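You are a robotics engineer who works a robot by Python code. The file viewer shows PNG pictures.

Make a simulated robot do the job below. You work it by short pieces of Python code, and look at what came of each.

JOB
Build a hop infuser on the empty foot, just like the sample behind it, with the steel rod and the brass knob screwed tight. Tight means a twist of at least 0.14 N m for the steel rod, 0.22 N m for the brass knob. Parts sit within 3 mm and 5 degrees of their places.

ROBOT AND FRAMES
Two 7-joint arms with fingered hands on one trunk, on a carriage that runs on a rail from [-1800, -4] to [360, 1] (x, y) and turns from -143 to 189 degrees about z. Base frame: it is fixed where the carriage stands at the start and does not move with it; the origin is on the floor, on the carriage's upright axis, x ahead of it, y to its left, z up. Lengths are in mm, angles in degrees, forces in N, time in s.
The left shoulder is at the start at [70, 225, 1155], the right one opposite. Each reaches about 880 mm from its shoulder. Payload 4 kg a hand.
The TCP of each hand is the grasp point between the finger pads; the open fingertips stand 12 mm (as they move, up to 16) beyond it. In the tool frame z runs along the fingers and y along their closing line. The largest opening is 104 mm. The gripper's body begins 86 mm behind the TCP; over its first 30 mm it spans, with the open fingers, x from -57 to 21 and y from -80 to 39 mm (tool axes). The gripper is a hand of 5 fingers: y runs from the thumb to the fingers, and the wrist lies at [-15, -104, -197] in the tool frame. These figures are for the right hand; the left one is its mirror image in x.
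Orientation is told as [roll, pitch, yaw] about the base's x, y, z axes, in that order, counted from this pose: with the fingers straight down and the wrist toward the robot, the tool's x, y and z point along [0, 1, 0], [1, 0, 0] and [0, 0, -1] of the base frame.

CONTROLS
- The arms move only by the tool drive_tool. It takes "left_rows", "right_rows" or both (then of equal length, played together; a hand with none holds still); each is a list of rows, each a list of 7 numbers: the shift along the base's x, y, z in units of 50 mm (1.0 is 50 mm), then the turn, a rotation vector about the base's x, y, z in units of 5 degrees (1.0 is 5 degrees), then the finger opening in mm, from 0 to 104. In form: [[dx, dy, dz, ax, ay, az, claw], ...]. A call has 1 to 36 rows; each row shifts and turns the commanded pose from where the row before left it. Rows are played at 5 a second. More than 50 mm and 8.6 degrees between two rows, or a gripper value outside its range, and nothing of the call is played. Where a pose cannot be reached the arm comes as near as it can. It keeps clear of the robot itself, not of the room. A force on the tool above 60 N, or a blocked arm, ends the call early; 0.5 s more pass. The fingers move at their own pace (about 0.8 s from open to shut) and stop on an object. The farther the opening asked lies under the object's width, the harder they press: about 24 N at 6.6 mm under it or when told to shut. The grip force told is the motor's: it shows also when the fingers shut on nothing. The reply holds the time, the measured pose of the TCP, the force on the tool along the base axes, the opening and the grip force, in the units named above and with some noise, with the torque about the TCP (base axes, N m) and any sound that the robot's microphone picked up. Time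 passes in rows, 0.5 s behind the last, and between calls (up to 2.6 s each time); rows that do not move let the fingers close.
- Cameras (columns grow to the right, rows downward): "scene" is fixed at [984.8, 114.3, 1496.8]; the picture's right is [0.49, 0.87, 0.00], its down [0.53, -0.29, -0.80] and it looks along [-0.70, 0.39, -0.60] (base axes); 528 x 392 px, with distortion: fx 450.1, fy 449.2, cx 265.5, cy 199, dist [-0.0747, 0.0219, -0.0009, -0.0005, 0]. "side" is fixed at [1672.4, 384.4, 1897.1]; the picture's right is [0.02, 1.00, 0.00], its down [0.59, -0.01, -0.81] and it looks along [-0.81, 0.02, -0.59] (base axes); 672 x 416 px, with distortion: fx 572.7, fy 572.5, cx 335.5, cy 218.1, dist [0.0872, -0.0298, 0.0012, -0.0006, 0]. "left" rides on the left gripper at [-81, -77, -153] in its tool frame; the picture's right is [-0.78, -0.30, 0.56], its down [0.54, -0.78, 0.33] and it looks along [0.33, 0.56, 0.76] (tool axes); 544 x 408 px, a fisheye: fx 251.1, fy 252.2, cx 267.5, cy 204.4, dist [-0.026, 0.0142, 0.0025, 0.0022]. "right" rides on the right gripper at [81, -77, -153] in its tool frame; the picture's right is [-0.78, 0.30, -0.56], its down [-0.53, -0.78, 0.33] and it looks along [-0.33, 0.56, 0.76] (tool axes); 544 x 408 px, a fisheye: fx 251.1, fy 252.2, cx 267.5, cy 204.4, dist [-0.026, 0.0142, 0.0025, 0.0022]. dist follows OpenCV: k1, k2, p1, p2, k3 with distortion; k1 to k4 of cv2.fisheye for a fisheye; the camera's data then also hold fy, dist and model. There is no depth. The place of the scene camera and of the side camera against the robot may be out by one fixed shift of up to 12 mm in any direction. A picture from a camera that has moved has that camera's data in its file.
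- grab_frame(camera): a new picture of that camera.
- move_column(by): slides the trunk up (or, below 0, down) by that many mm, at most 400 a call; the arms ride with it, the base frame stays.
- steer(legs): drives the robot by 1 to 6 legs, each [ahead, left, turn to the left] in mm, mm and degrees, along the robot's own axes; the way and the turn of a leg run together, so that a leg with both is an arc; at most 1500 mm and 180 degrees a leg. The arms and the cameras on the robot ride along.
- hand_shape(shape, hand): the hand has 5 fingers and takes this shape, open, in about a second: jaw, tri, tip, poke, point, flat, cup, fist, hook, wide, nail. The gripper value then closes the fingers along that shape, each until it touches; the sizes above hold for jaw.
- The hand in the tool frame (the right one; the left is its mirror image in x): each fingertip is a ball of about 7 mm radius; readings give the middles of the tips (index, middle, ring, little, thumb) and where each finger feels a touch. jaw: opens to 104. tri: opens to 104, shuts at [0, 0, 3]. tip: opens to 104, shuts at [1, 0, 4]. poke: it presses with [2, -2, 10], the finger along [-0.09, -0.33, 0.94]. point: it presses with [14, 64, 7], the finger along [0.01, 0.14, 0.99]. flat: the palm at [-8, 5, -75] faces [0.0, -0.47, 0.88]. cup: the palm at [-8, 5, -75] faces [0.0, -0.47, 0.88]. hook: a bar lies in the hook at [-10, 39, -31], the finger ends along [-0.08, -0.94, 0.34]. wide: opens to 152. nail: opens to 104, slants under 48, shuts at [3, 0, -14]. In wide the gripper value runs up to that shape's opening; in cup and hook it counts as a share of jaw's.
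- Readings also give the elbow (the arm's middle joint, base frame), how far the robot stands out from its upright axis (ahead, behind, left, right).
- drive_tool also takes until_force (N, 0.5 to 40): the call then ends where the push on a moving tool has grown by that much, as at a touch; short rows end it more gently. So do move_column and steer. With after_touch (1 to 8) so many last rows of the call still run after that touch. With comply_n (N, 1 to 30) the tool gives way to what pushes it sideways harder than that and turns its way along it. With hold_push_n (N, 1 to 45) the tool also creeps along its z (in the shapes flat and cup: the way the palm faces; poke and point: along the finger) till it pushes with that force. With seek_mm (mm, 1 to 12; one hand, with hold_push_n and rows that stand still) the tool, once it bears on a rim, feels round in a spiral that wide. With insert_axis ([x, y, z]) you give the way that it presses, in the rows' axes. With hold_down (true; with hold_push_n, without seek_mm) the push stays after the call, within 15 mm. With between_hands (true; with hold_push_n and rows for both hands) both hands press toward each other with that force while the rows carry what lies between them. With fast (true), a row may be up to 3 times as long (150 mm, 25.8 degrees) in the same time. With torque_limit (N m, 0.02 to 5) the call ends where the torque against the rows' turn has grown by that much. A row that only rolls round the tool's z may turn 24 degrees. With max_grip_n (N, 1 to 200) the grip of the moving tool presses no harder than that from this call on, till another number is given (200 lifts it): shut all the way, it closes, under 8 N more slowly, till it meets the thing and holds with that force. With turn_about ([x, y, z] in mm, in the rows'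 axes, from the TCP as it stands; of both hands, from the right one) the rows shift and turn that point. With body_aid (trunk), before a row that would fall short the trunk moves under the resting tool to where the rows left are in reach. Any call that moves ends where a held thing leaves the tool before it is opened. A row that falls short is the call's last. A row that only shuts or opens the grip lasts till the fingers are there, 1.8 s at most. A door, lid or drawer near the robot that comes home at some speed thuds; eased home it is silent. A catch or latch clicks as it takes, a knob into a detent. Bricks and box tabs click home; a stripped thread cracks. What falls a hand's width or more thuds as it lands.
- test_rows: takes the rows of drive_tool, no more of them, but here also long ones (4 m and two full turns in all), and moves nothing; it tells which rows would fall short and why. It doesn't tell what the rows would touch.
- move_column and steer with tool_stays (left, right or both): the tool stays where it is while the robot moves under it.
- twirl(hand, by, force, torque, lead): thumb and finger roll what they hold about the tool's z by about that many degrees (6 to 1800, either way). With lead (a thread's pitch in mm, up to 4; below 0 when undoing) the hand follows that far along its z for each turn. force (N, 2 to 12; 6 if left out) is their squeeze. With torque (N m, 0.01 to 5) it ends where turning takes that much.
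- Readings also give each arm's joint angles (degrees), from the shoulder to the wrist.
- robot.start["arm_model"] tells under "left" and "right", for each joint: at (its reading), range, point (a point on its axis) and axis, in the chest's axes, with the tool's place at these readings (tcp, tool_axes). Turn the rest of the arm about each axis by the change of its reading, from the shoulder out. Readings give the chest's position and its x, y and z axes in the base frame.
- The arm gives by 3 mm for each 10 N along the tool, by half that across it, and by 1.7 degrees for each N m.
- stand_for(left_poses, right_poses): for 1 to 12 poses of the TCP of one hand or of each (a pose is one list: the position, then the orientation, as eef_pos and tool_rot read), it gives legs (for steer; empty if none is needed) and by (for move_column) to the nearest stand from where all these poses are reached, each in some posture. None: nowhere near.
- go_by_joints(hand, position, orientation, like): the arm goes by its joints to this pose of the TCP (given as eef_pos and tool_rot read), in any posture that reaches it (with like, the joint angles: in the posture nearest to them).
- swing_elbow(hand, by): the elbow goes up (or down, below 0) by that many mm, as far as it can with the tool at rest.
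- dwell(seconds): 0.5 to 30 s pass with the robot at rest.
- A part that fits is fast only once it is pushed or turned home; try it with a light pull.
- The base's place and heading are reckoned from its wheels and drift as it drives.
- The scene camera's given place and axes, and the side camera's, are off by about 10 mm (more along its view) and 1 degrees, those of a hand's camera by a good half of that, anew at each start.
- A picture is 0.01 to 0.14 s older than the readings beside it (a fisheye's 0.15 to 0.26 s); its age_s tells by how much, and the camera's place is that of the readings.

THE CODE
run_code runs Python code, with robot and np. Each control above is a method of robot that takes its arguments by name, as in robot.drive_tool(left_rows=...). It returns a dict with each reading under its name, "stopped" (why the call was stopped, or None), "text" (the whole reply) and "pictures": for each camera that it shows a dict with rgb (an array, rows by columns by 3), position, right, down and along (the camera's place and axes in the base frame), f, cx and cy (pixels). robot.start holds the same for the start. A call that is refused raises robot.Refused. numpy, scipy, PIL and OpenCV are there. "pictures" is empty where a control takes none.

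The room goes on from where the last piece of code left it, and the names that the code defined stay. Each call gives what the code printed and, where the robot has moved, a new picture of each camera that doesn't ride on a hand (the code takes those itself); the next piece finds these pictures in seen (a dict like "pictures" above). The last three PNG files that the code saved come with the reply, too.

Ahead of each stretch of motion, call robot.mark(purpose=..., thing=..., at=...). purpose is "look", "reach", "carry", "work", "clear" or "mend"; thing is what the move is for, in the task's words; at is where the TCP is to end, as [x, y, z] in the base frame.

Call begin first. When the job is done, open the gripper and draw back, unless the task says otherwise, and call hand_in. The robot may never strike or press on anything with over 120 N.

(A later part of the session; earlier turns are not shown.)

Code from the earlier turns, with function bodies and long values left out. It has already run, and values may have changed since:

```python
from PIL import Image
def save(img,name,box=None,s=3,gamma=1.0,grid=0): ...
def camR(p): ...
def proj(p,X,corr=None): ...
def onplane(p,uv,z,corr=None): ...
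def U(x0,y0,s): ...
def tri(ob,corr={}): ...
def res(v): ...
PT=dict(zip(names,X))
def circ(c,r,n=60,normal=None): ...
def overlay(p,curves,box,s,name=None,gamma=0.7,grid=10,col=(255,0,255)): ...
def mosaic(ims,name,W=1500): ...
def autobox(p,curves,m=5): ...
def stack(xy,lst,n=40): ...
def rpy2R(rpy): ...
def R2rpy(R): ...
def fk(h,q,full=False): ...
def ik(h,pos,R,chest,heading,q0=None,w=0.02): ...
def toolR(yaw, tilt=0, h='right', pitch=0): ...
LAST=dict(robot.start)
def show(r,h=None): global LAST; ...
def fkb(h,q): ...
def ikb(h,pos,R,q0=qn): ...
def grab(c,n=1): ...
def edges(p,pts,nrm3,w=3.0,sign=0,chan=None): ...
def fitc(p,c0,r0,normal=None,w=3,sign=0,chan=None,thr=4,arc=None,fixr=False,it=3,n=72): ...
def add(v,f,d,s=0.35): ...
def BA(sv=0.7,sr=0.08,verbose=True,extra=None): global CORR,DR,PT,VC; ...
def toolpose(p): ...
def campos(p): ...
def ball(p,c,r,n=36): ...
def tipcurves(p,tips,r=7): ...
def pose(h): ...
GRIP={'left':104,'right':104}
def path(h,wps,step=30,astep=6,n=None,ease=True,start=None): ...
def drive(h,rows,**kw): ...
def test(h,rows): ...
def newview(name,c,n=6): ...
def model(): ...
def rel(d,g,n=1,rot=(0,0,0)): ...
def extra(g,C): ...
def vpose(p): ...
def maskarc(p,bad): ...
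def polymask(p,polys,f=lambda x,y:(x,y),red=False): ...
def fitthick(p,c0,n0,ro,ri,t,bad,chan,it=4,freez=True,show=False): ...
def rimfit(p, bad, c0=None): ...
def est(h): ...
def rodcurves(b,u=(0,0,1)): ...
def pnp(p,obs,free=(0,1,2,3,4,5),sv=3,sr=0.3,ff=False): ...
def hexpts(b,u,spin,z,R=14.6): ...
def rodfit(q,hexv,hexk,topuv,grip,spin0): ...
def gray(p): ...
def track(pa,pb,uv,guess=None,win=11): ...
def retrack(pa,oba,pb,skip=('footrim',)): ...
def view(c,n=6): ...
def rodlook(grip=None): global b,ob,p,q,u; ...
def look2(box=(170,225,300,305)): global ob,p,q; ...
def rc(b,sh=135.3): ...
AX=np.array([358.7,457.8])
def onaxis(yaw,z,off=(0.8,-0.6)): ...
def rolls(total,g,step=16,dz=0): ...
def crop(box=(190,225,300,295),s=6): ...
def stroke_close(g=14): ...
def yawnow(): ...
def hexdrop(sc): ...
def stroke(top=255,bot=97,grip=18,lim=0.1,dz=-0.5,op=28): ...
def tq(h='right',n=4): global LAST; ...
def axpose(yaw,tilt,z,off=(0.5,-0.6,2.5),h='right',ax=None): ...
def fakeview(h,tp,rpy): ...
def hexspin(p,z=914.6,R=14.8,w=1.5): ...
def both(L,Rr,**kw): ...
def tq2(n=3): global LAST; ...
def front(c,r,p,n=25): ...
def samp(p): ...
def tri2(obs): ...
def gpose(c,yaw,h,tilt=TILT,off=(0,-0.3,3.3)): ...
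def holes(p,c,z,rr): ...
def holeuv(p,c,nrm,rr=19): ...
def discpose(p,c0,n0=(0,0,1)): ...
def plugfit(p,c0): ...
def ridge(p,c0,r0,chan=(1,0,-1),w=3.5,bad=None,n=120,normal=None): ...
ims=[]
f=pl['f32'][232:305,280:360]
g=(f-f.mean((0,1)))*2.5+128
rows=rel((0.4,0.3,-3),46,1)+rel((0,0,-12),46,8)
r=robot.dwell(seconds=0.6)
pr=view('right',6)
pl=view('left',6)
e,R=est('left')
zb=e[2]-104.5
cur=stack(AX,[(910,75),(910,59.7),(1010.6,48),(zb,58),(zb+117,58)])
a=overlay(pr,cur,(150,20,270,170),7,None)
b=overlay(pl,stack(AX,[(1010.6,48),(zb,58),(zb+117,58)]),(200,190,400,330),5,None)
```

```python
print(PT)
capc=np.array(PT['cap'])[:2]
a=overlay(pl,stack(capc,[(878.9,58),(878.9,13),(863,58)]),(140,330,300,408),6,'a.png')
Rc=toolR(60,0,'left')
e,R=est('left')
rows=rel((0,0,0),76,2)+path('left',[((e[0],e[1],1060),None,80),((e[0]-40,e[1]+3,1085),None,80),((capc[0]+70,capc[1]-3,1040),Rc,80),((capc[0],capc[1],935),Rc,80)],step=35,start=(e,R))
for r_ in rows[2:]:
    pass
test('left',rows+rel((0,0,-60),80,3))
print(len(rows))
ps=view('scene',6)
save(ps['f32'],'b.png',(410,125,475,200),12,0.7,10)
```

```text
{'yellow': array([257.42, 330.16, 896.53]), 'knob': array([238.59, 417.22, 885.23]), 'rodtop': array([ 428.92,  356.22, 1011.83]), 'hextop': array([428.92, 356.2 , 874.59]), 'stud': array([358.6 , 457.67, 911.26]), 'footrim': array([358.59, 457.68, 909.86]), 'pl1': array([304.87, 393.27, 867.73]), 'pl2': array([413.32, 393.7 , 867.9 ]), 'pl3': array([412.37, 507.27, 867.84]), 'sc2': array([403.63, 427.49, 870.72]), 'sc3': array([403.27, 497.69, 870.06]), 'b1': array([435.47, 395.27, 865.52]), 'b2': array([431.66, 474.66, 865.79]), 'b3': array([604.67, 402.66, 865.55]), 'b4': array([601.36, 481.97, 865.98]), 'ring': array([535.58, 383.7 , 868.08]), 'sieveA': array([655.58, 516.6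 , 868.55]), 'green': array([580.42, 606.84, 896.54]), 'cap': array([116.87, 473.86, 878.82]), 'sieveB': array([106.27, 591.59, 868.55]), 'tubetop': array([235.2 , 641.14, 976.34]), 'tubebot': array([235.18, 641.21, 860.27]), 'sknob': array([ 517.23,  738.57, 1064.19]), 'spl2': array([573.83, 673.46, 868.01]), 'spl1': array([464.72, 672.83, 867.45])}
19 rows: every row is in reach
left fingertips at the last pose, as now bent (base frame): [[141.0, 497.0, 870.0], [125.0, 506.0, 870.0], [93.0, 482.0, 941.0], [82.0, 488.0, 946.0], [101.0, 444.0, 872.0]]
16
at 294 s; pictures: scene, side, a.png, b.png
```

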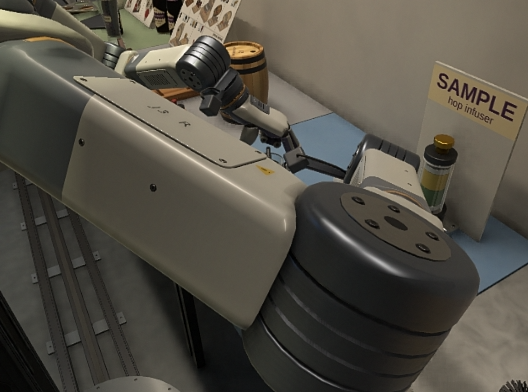

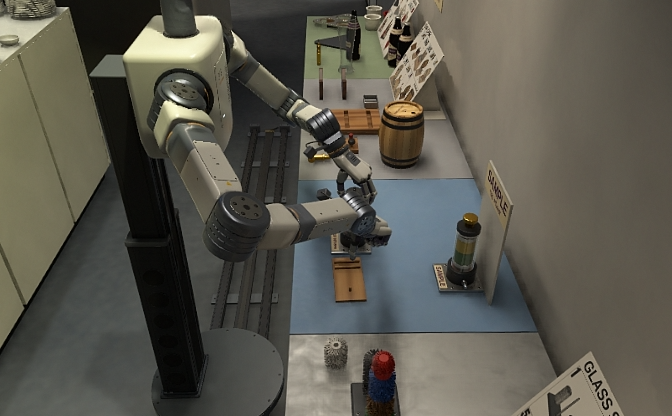

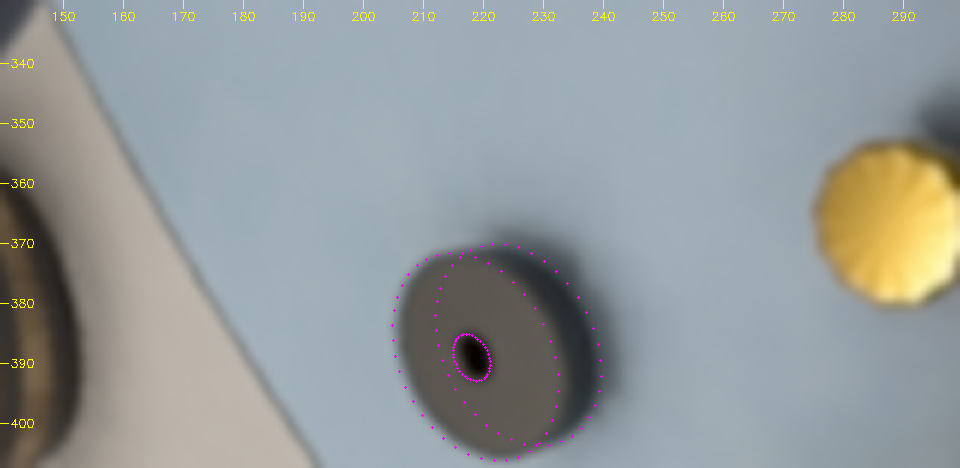

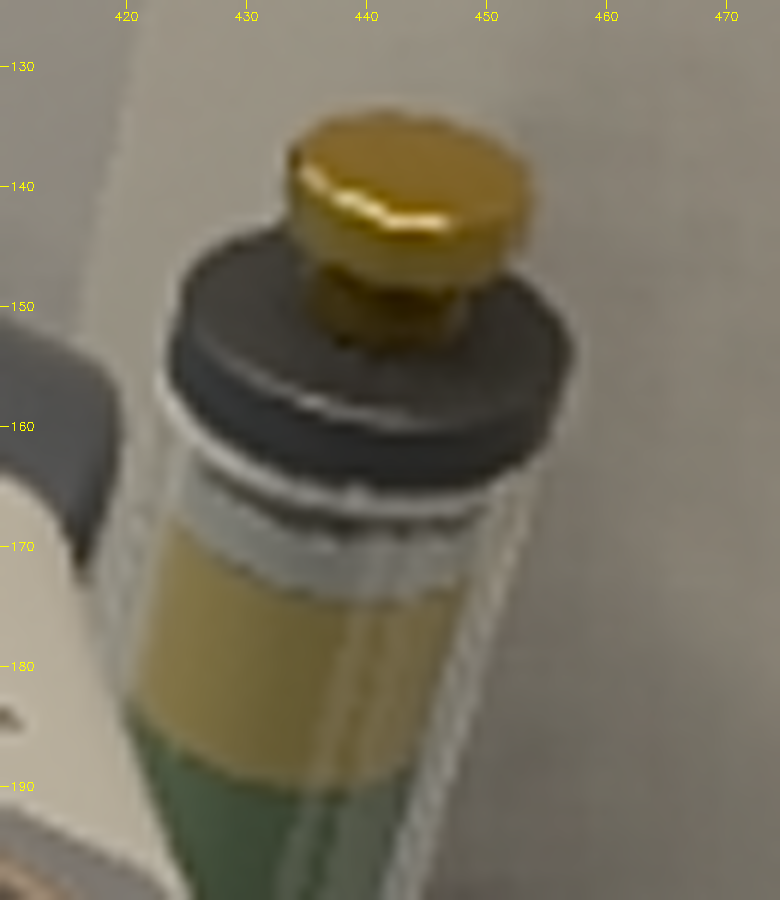

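```python
robot.mark(purpose='clear',thing='glass tube',at=[358.7,457,1065])
e,R=est('left')
GRIP['left']=76
rows=rel((0,0,0),76,2)+path('left',[((e[0],e[1],1068),None,80)],step=25,start=(e,R))
drive('left',rows)
robot.mark(purpose='reach',thing='cap',at=[capc[0],capc[1],875])
e,R=est('left')
rows=path('left',[((e[0]-45,e[1]+3,1080),None,80),((capc[0]+60,capc[1]-3,1020),Rc,80),((capc[0],capc[1],920),Rc,80)],step=35,start=(e,R))+rel((0,0,0),80,2)
drive('left',rows)
pr=view('right',6); pl=view('left',6)
cur=stack(AX,[(910,75),(1021.5,58)])
a=overlay(pr,cur,(150,20,270,170),6,'a.png')
b=overlay(pl,stack(capc,[(878.9,58),(878.9,13),(863,58)])+tipcurves(pl,np.array(LAST['left_fingertips'])[[0,1,4]]),(200,170,360,330),6,'b.png')
print(est('left'))
```

```text
t 295.6 stopped: None
  left pos [360.2, 455.0, 1069.1] rot [0.3, 0.1, 60.3] F [0.3, -0.1, -0.6] T [0.02, 0.01, 0.0] w 82.1 gf 0.0 q [41.7, 20.7, -60.1, 119.8, 25.1, -89.6, 41.9]
   | left joints allow a turn about the tool's z of: [220.0, -40.0]
  cam-pose [ 361.21  455.8  1068.18] [ 0.2   0.08 60.3 ] tips [[-9.4, 46.5, 3.9], [-0.2, -48.1, 2.8]]
t 298.5 stopped: None
  left pos [113.1, 472.7, 917.3] rot [0.4, 0.1, 59.8] F [0.4, 0.2, -0.9] T [-0.02, 0.0, 0.01] w 82.1 gf 0.1 q [19.8, 55.5, -49.7, 109.3, 38.4, -44.4, 19.4]
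   | left_mean force: [0.13, 0.25, -0.3]
   | right_mean force: [-0.11, 0.0, -0.08]
   | left joints allow a turn about the tool's z of: [200.0, -130.0]
  cam-pose [114.4  472.94 917.49] [ 0.37  0.1  59.83] tips [[-9.4, 46.5, 3.9], [-0.2, -48.1, 2.8]]
(array([113.75, 472.82, 917.39]), array([[-0.86,  0.5 , -0.01],
       [ 0.5 ,  0.86,  0.  ],
       [ 0.01, -0.  , -1.  ]]))
at 299 s; pictures: scene, side, a.png, b.png
```

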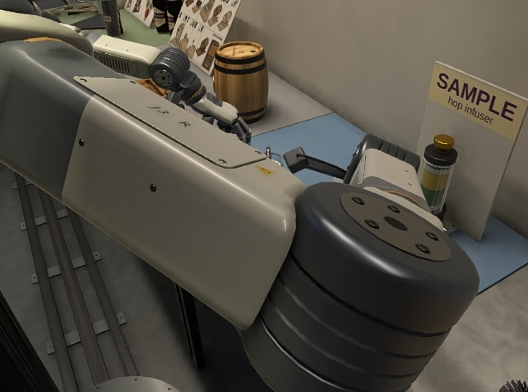

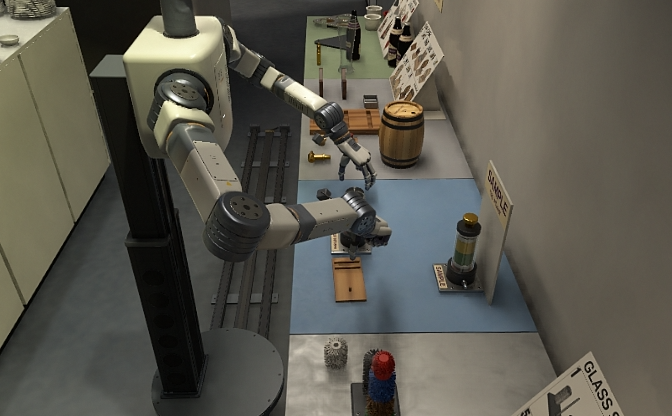

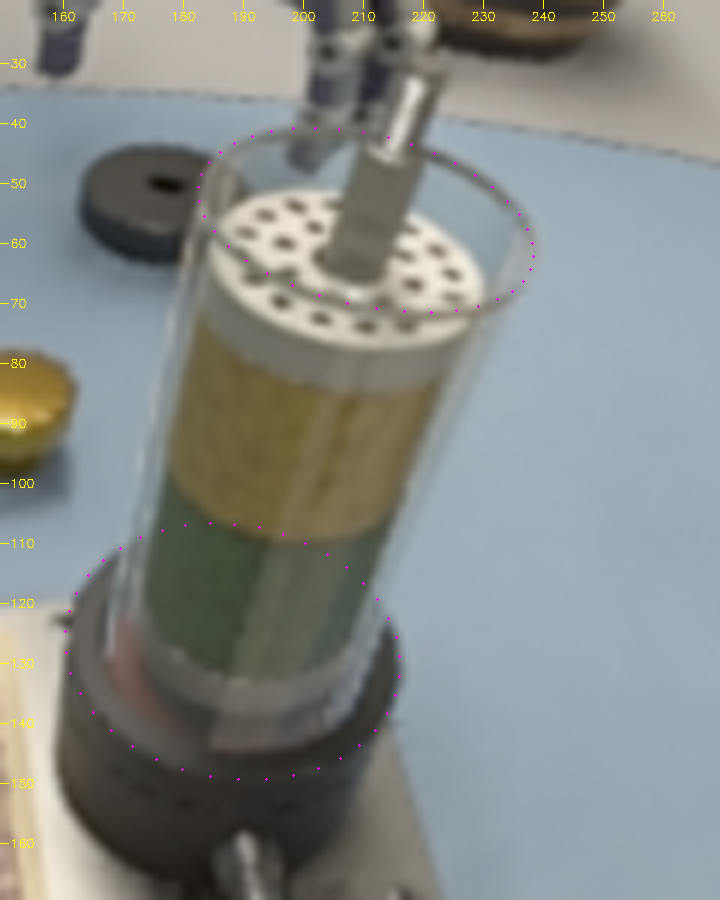

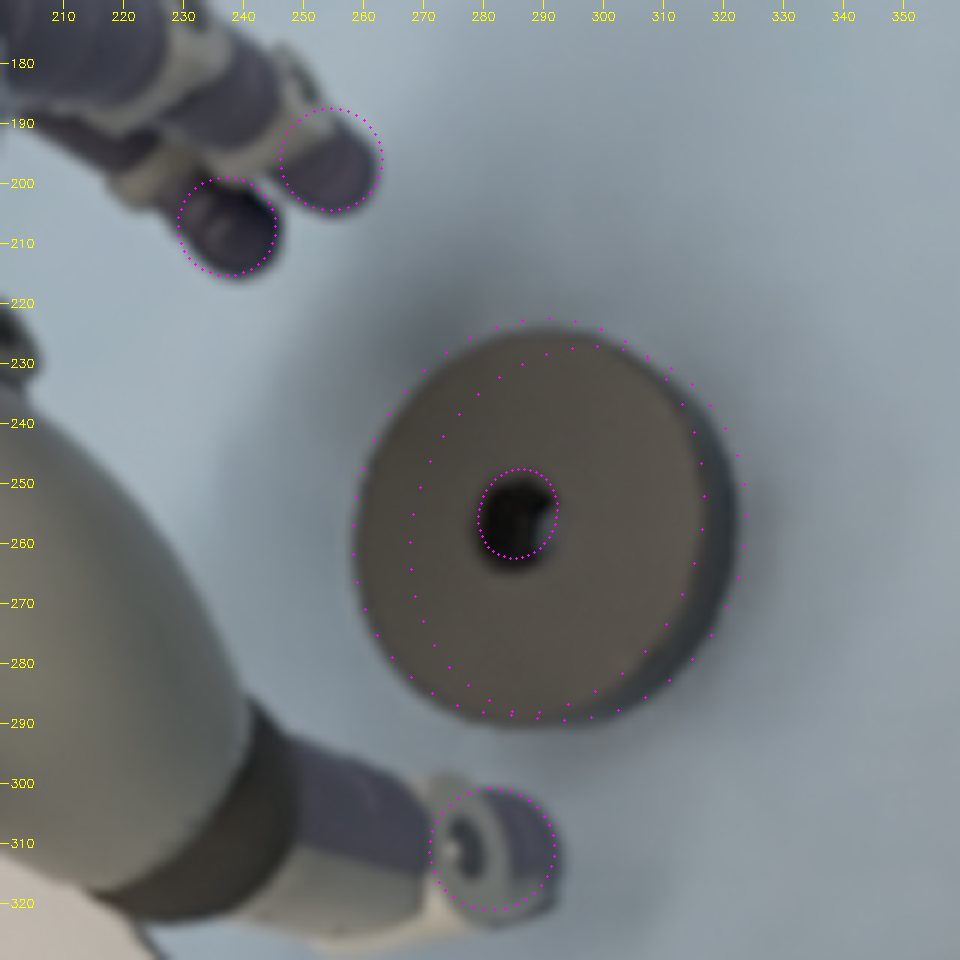

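```python
o=fitc(pl,[capc[0]-1,capc[1],878.9],6.5,sign=1)
print(o)
print(vpose(pl)[0])
```

```text
{'c': array([115.36, 472.78, 878.9 ]), 'r': np.float64(6.877350690768984), 'uv': array([285.69, 257.22]), 'med': np.float64(0.17063711728504638), 'n': np.int64(67), 'e': array([[289.86, 250.68],
       [289.36, 250.36],
       [288.89, 250.02],
       [288.41, 249.6 ],
       [287.88, 249.24],
       [287.26, 249.2 ],
       [286.63, 249.29],
       [286.03, 249.41],
       [285.45, 249.57],
       [284.87, 249.75],
       [284.31, 249.97],
       [283.72, 250.17],
       [283.07, 250.28],
       [282.34, 250.38],
       [281.69, 250.66],
       [281.15, 251.11],
       [280.64, 251.61],
       [280.2 , 252.18],
       [279.88, 252.83],
       [279.75, 253.58],
       [279.61, 254.28],
       [279.49, 254.97],
       [279.44, 255.66],
       [279.35, 256.32],
       [279.1 , 256.95],
       [279.08, 257.61],
       [279.15, 258.26],
       [279.16, 258.91],
       [279.17, 259.56],
       [279.13, 260.23],
       [279.21, 260.88],
       [279.53, 261.45],
       [279.91, 261.96],
       [280.15, 262.54],
       [280.42, 263.13],
       [280.79, 263.65],
       [281.21, 264.13],
       [281.71, 264.52],
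       [282.29, 264.79],
       [282.91, 264.93],
       [283.52, 265.  ],
       [284.14, 265.01],
       [284.73, 265.03],
       [285.33, 265.04],
       [285.94, 265.02],
       [286.55, 264.89],
       [287.13, 264.68],
       [287.71, 264.43],
       [288.27, 264.13],
       [288.83, 263.8 ],
       [289.39, 263.45],
       [289.94, 263.05],
       [290.51, 262.64],
       [291.12, 262.23],
       [291.75, 261.77],
       [292.29, 261.21],
       [292.72, 260.57],
       [291.18, 256.17],
       [291.28, 255.6 ],
       [291.4 , 255.  ],
       [291.58, 254.35],
       [292.2 , 253.48],
       [292.07, 252.82],
       [291.8 , 252.22],
       [291.4 , 251.71],
       [290.88, 251.33],
       [290.35, 250.98]])}
[114.4  472.94 917.49]
at 299 s; pictures: none, as the robot has not moved
```

```python
rows=path('left',[((115.1,473.6,875.3),Rc,70)],step=14,start=(np.array([114.4,472.94,917.4]),pose('left')[1]))
drive('left',rows+rel((0,0,0),70,1),until_force=6)
print(est('left')[0])
pl=view('left',4)
b=overlay(pl,stack((115.4,472.8),[(878.9,58),(878.9,13)])+tipcurves(pl,np.array(LAST['left_fingertips'])[[0,1,4]]),(200,170,360,330),6,'b.png')
o=fitc(pl,[115.4,472.8,878.9],6.8,sign=1); print(o['c'],o['r'],vpose(pl)[0])
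```

```text
t 300.6 stopped: None
  left pos [114.8, 474.5, 875.6] rot [0.0, 0.2, 59.8] F [-0.4, 0.2, 0.1] T [-0.01, 0.01, 0.02] w 69.7 gf 0.0 q [18.1, 52.2, -51.2, 102.9, 36.8, -39.7, 17.5]
   | left joints allow a turn about the tool's z of: [190.0, -140.0]
  cam-pose [115.92 474.57 875.68] [-0.07  0.09 59.82] tips [[-9.1, 41.9, 4.1], [0.5, -43.4, 3.1]]
[115.36 474.54 875.64]
[116.97 470.91 878.9 ] 6.5459778719932045 [115.92 474.57 875.68]
at 301 s; pictures: scene, side, b.png
```

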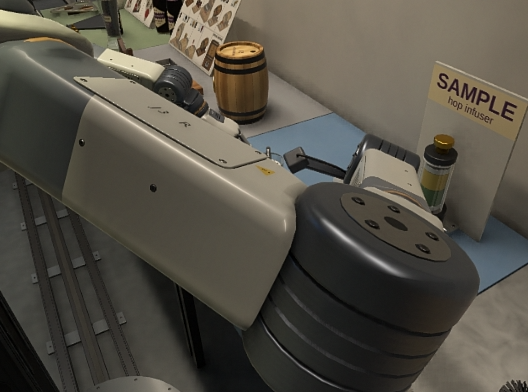

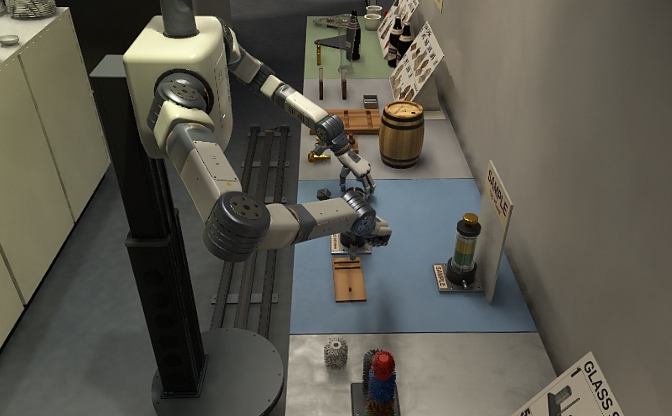

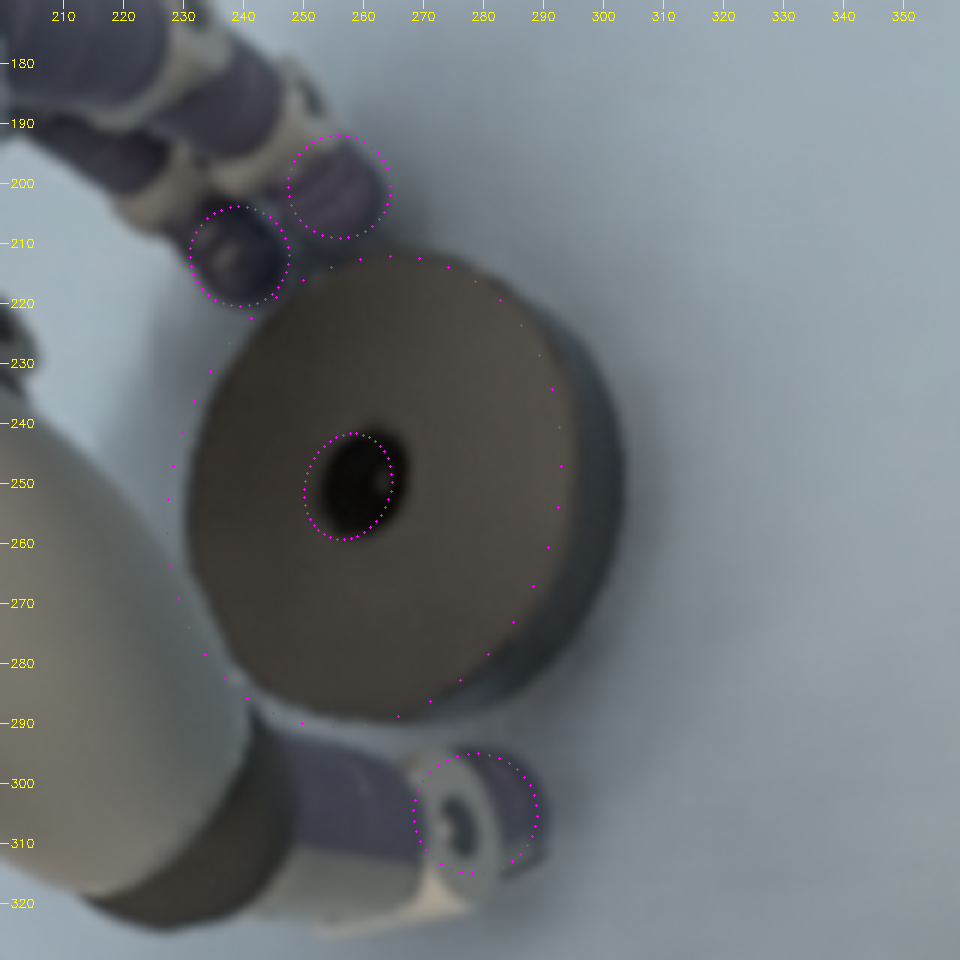

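```python
drive('left',rel((0.3,-1.5,-0.3),60,1)+rel((0,0,0),46,3),max_grip_n=10)
pl=view('left',4)
o=fitc(pl,[115.4,472.8,878.9],6.8,sign=1); print(o['c'],o['r'],vpose(pl)[0],est('left')[0])
b=overlay(pl,stack(o['c'],[(878.9,58),(878.9,13)])+tipcurves(pl,np.array(LAST['left_fingertips'])[[0,1,4]]),(200,170,360,330),6,'b.png')
CAP0=dict(uv=o['uv'],e=est('left')[0])
```

```text
t 302.7 stopped: None
  left pos [116.0, 473.4, 875.9] rot [0.0, 0.1, 59.9] F [0.5, 0.5, 0.4] T [0.0, -0.01, -0.03] w 51.7 gf 10.0 q [18.0, 52.2, -51.1, 103.0, 36.6, -39.8, 17.7]
   | left_mean force: [-0.02, -0.16, 0.19]
   | left_touch: [[-8.0, 29.1, 4.6], [7.3, 28.7, 3.0], -, -, [-1.3, -28.8, 3.1]]
   | right_mean force: [-0.16, -0.11, 0.06]
   | left joints allow a turn about the tool's z of: [190.0, -140.0]
  cam-pose [115.91 474.68 876.45] [-0.04  0.06 59.82] tips [[-9.9, 33.3, 4.1], [-0.2, -34.3, 2.7]]
[115.57 473.98 878.9 ] 6.777397559922277 [115.91 474.68 876.45] [115.95 474.04 876.18]
at 303 s; pictures: scene, side, b.png
```

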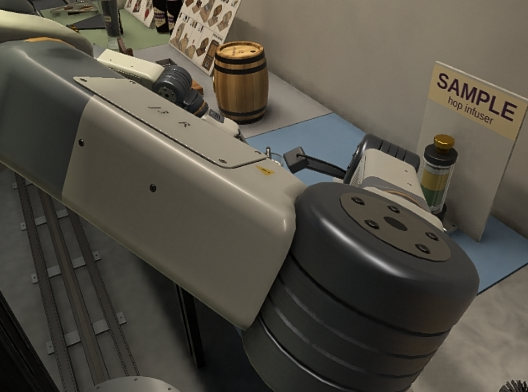

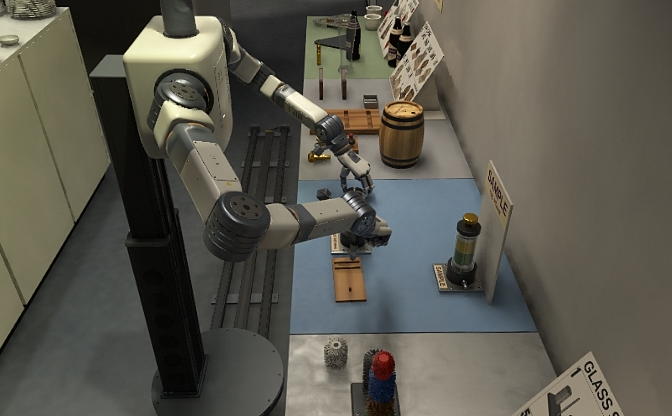

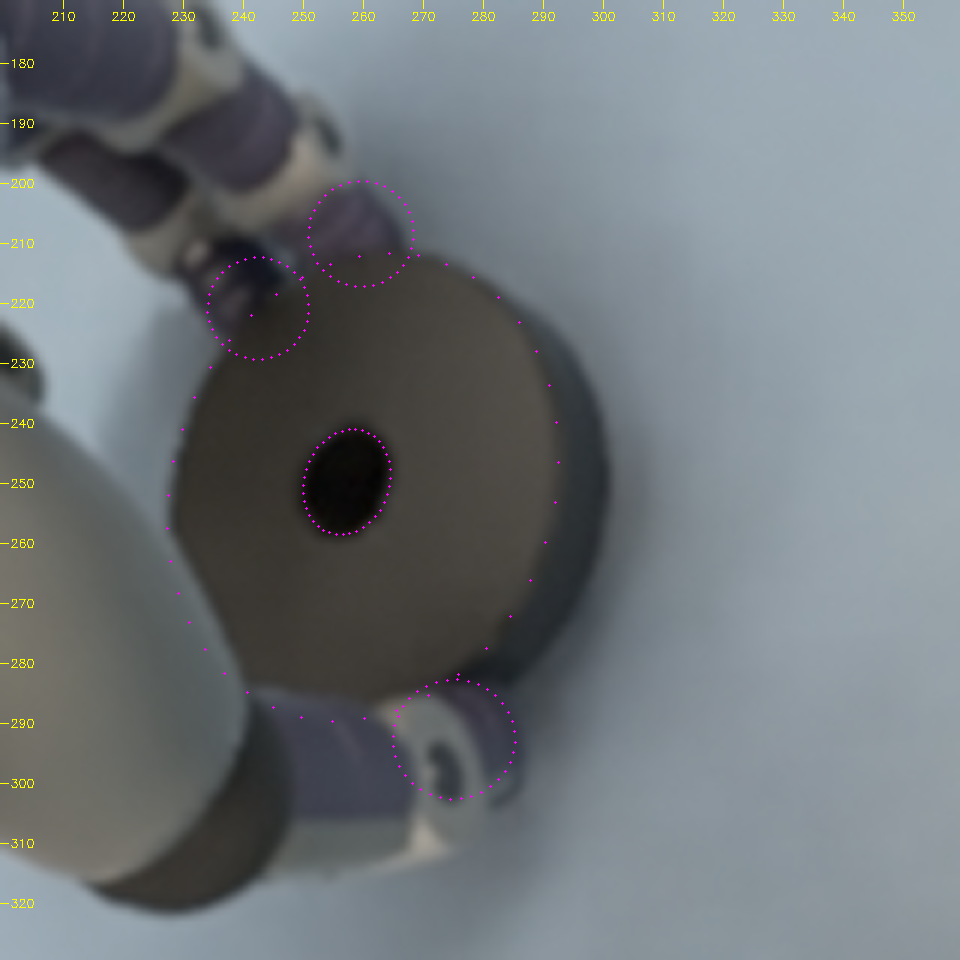

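```python
robot.mark(purpose='carry',thing='cap',at=[359,458.5,1034])
e,R=est('left')
rows=path('left',[((e[0]+2,e[1],e[2]+35),None,46),((200,468,1035),Rc,46),((300,461,1088),Rc,46),((359.0,458.5,1078),Rc,46)],step=32,start=(e,R))+rel((0,0,0),46,3)
drive('left',rows)
pr=view('right',6); pl=view('left',6)
e,R=est('left'); print(e)
tp=vpose(pl)[0]
o=fitc(pl,tp+[-0.35,-0.7,2.45],6.8,sign=1); print(o['c']-tp,o['r'],o['uv'],CAP0['uv'])
cur=stack(AX,[(1021.5,58),(1052,7),(e[2]+2.6,58),(e[2]-11,58),(e[2]-17,50)])
a=overlay(pr,cur,(160,0,290,90),8,'a.png')
b=overlay(pl,stack(AX,[(1021.5,58),(1010.6,48),(910,75),(tp[2]+2.45,13),(tp[2]+2.45,58)]),(200,190,380,330),6,'b.png')
```

```text
t 306.2 stopped: None
  left pos [357.4, 459.3, 1078.9] rot [-0.1, -0.2, 60.3] F [0.0, 0.7, -0.2] T [0.0, 0.02, 0.0] w 51.3 gf 9.8 q [42.8, 21.0, -59.3, 120.1, 26.6, -89.8, 41.9]
   | left_mean force: [-0.07, 0.0, -0.9]
   | left_touch: [[-8.4, 29.2, 4.6], [7.2, 28.4, 4.5], -, -, [-1.3, -28.9, 3.2]]
   | right_mean force: [0.17, 0.03, 0.4]
   | left joints allow a turn about the tool's z of: [220.0, -40.0]
  cam-pose [ 358.73  460.17 1078.15] [-0.03 -0.22 60.31] tips [[-9.9, 33.3, 4.1], [-0.2, -34.3, 2.7]]
[ 358.06  459.74 1078.53]
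[-0.42 -0.79  2.45] 6.785736442248321 [257.17 249.96] [257.18 249.81]
at 306 s; pictures: scene, side, a.png, b.png
```

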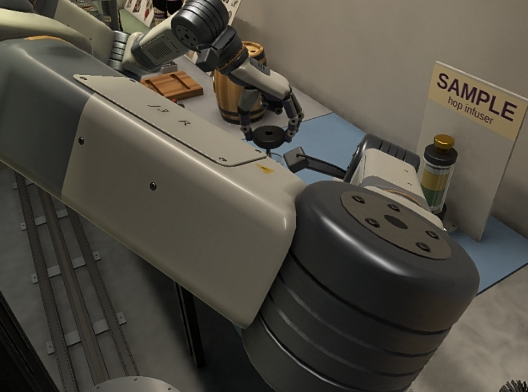

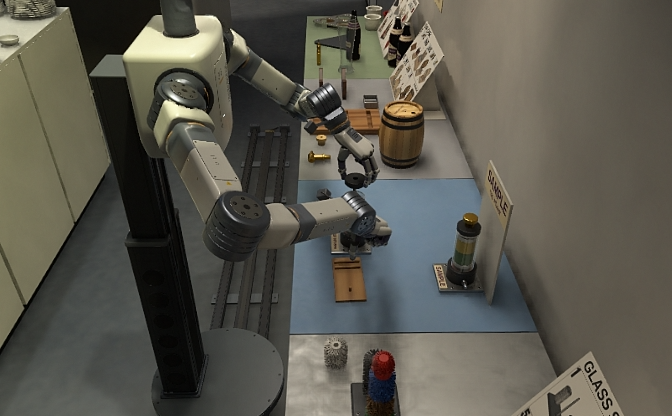

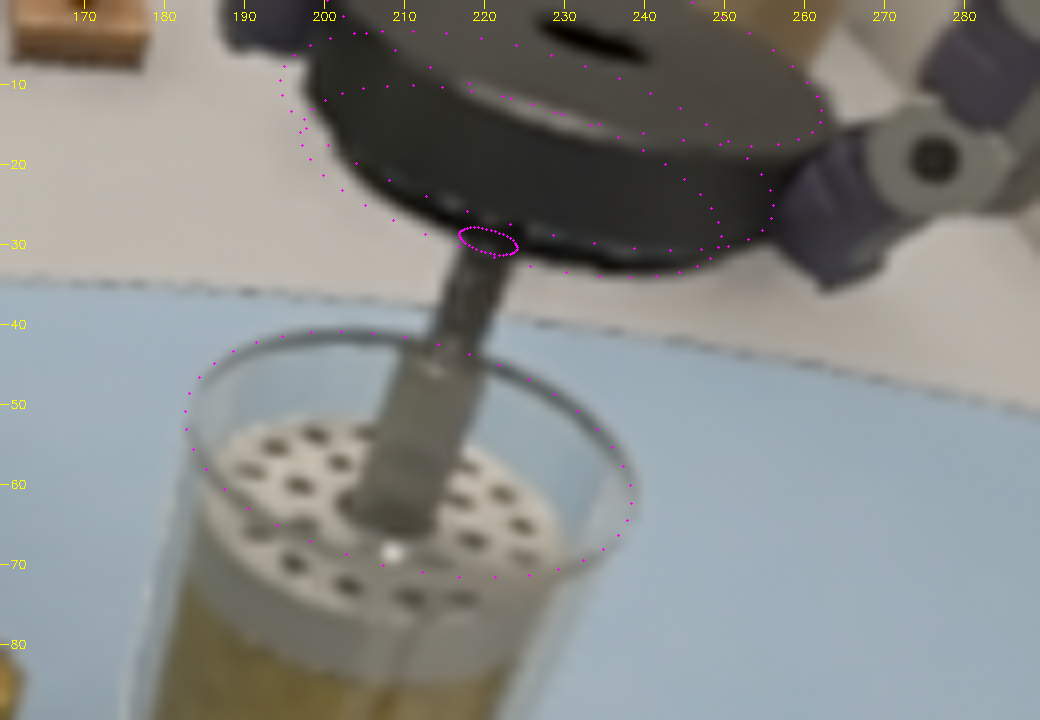

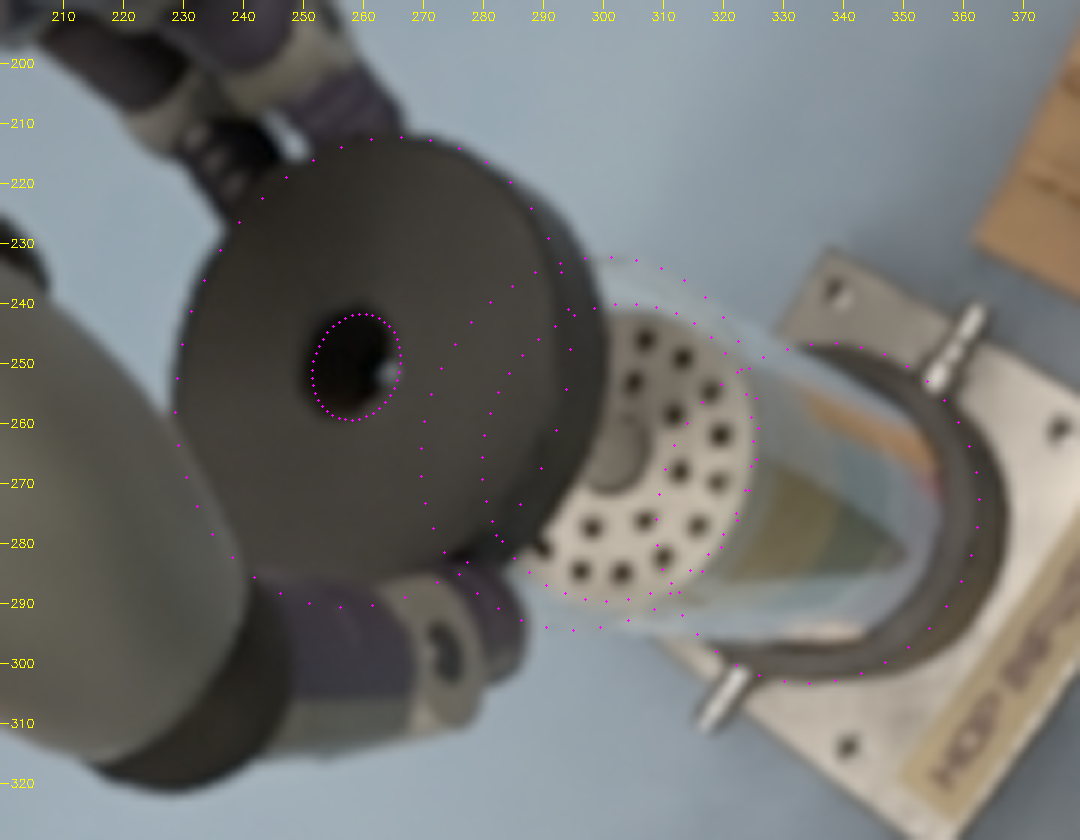

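```python
rows=rel((0.6,-1.7,-4),46,2)+rel((0,0,-18),46,5)+rel((0,0,0),46,2)
drive('left',rows,until_force=2.5)
def capcheck():
    global pr,pl
    pr=view('right',6); pl=view('left',6)
    e,R=est('left'); print(e)
    tp=vpose(pl)[0]
    o=fitc(pl,tp+[-0.35,-0.7,2.45],6.8,sign=1); print(o['c']-tp,o['r'],o['uv'],CAP0['uv'],tp)
    cur=stack(AX,[(1021.5,58),(1052,7),(e[2]+2.6,58),(e[2]+2.6,13.5),(e[2]-11,58),(e[2]-17,50)])
    a=overlay(pr,cur,(160,0,290,100),8,'a.png')
    b=overlay(pl,stack(AX,[(1021.5,58),(1010.6,48),(910,75),(tp[2]+2.45,13),(tp[2]+2.45,58)]),(200,190,380,330),6,'b.png')
capcheck()
```

```text
t 308.2 stopped: None
  left pos [358.5, 454.8, 1056.2] rot [-0.1, -0.2, 60.2] F [-0.5, -1.2, -0.1] T [-0.06, -0.01, 0.02] w 51.3 gf 9.9 q [40.5, 21.5, -60.9, 119.0, 24.0, -87.0, 42.0]
   | left_mean force: [-0.09, 0.04, -0.31]
   | left_touch: [[-8.0, 29.0, 3.6], [7.0, 29.0, 4.0], -, -, [-1.1, -29.1, 2.9]]
   | right_mean force: [-0.44, 0.21, 0.18]
   | left joints allow a turn about the tool's z of: [220.0, -40.0]
  cam-pose [ 359.65  455.74 1055.75] [-0.05 -0.23 60.38] tips [[-9.9, 33.3, 4.1], [-0.2, -34.3, 2.7]]
[ 359.07  455.27 1055.97]
[-0.47 -1.03  2.45] 6.855839126279327 [257.34 250.19] [257.18 249.81] [ 359.65  455.74 1055.75]
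at 308 s; pictures: scene, side, a.png, b.png
```

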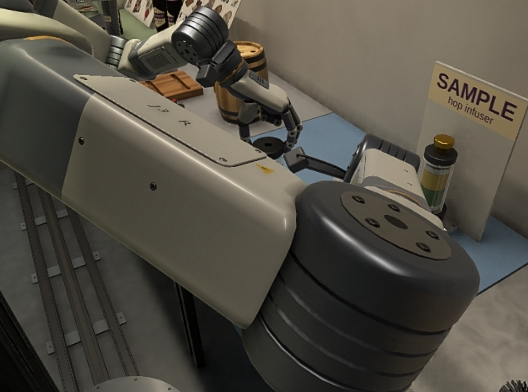

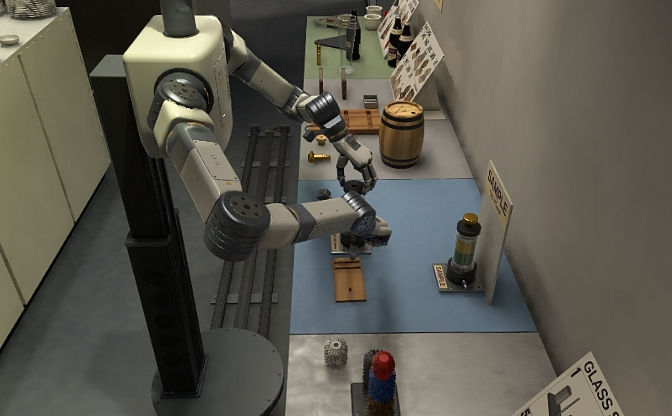

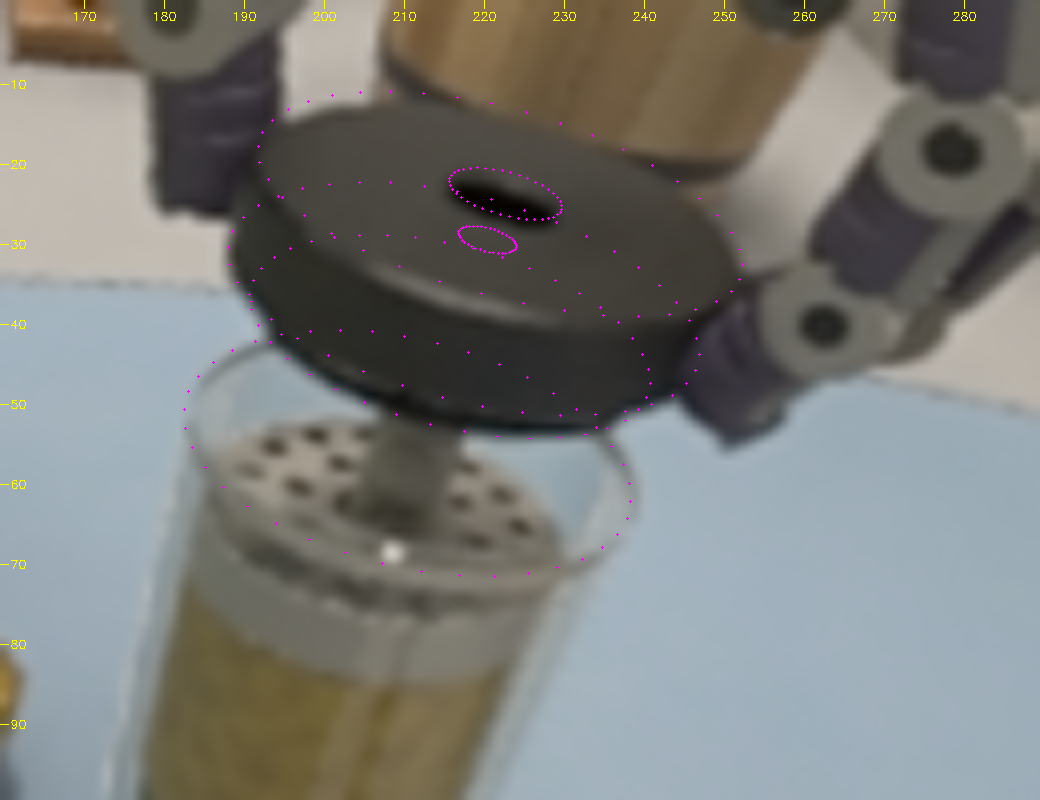

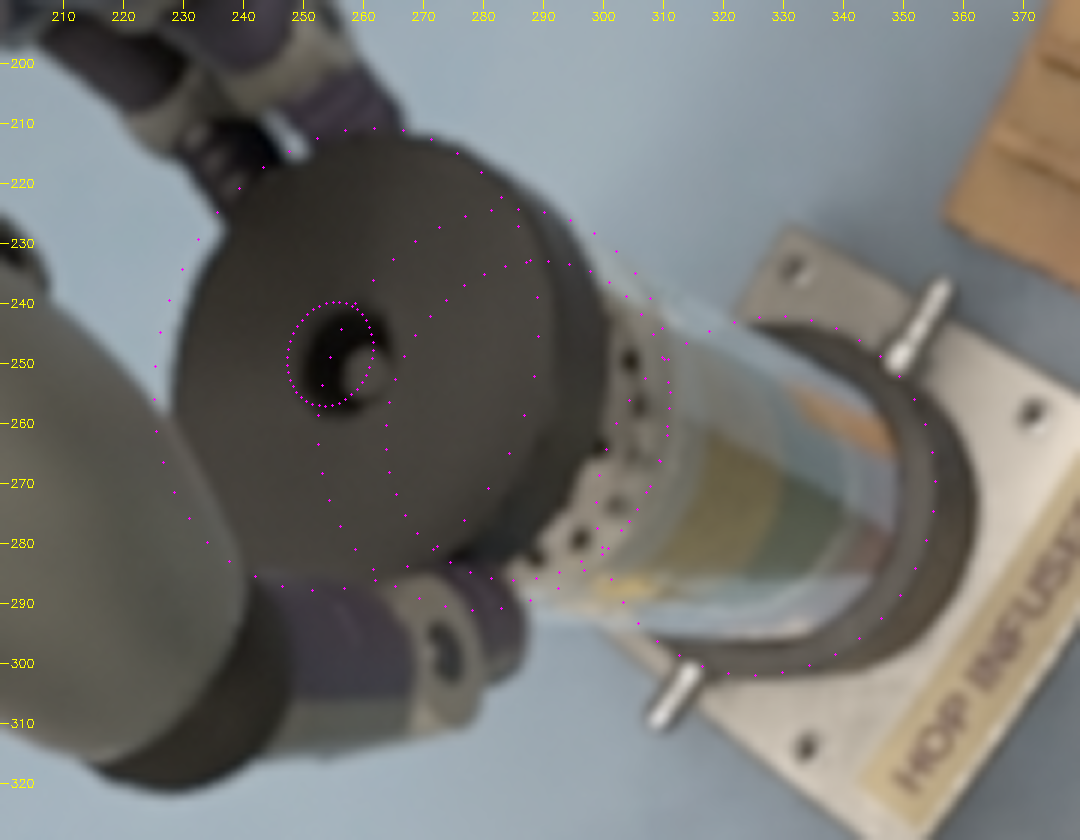

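```python
a=save(pl['f32'],None,(244,236,272,264),24,0.6,2)
b=save(pr['f32'],None,(208,12,236,40),24,0.6,2)
Image.fromarray(np.hstack([a,b])).save('a.png')
e=est('left')[0]
for z in [1056.5,1057.5,1058.5]:
    print(z,onplane(pl,[257.2,249.9],z),fitc(pr,[AX[0],AX[1]-0.5,z],6.8,sign=1,w=2)['c'])
print(proj(pl,[AX[0],AX[1],1052]),onplane(pl,[260.7,251.6],1052))
print(fitc(pr,[AX[0],AX[1]-0.5,1057.5],6.8,sign=1,w=2)['uv'])
```

```text
1056.5 [ 358.88  456.23 1056.5 ] [ 357.66  458.34 1056.5 ]
1057.5 [ 359.11  455.48 1057.5 ] [ 359.86  457.5  1057.5 ]
1058.5 [ 359.34  454.74 1058.5 ] [ 362.06  456.66 1058.5 ]
[[259.28 250.19]] [ 358.58  455.99 1052.  ]
[222.3   25.11]
at 308 s; pictures: a.png
```

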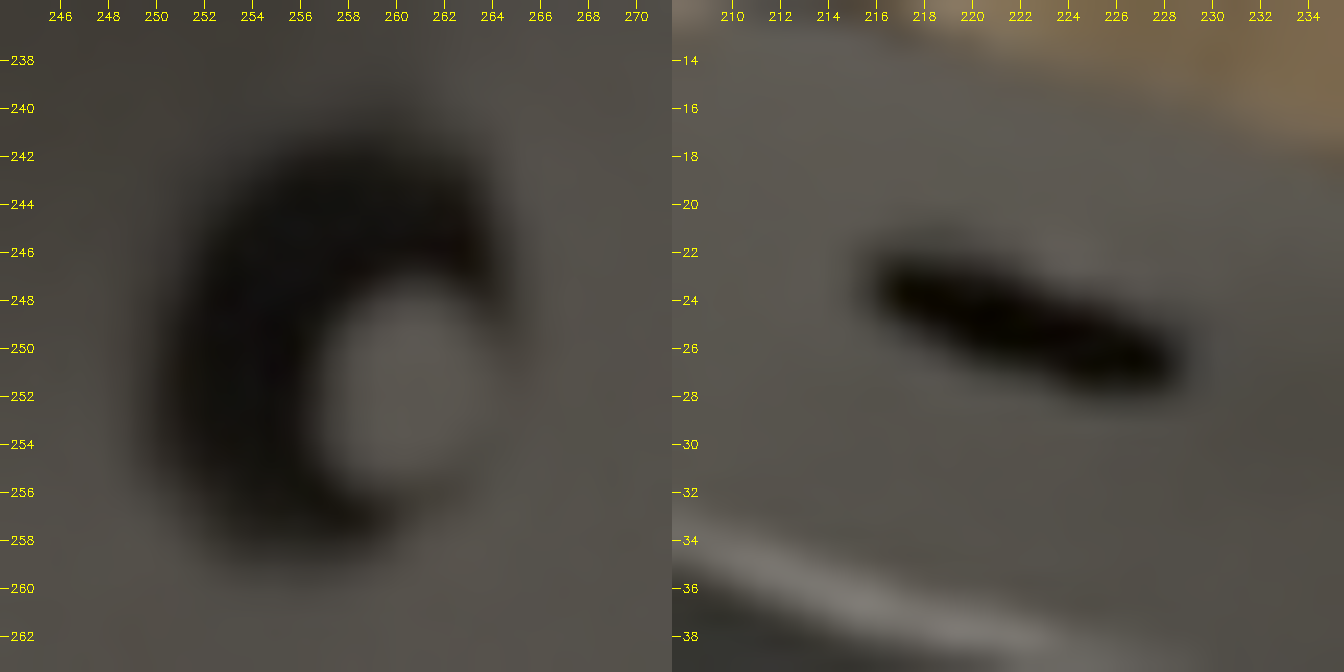

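```python
rows=rel((-0.2,0.3,-14),46,5)+rel((0,0,-12),46,8)
drive('left',rows,until_force=3)
r=robot.dwell(seconds=0.6); show(r,'left')
pr=view('right',6); pl=view('left',6)
e,R=est('left'); print(e)
cur=stack(AX,[(1021.5,58),(1052,7),(e[2]+1.5,58),(e[2]+1.5,13.5),(910,75)])
a=overlay(pr,cur,(160,10,270,110),8,None)
b=save(pr['f32'],None,(160,10,270,110),8,0.7,10)
Image.fromarray(np.hstack([a,b])).save('a.png')
tp=vpose(pl)[0]
b=overlay(pl,stack(AX,[(910,75),(1052,7),(tp[2]+1.5,13),(tp[2]+1.5,58)]),(200,190,380,330),6,'b.png')
```

```text
t 311.2 stopped: stopped in row 12 (left hand): the force on the tool changed by as much as was asked; the commanded pose now lies on the row's line, as far along as the tool got
  left pos [358.8, 458.1, 1034.6] rot [-0.1, -0.2, 60.2] F [-0.4, 0.1, 0.6] T [0.01, 0.02, 0.0] w 51.6 gf 10.1 q [38.6, 22.0, -61.9, 117.4, 22.1, -83.9, 41.7]
   | left_touch: [[-8.2, 27.4, 4.2], [6.3, 29.1, 3.9], -, -, [0.0, -29.3, 2.6]]
   | left joints allow a turn about the tool's z of: [220.0, -50.0]
   | stopped in row 12 (left hand): the force on the tool changed by as much as was asked; the commanded pose now lies on the row's line, as far along as the tool got
  cam-pose [ 361.33  455.86 1034.99] [-0.12 -0.12 60.25] tips [[-9.9, 33.3, 4.1], [-0.2, -34.3, 2.7]]
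t 311.8 stopped: None
  left pos [358.8, 458.1, 1034.5] rot [-0.1, -0.2, 60.2] F [0.1, -0.1, 0.7] T [-0.05, -0.02, 0.01] w 51.6 gf 9.3 q [38.6, 22.0, -61.9, 117.4, 22.1, -83.9, 41.7]
   | left_mean force: [-0.47, 0.07, 0.82]
   | left_touch: [[-8.5, 28.1, 4.1], [7.3, 28.5, 3.2], -, -, [0.2, -28.8, 2.1]]
   | right_mean force: [0.02, 0.1, -0.12]
[ 360.05  457.02 1034.69]
at 312 s; pictures: scene, side, a.png, b.png
```

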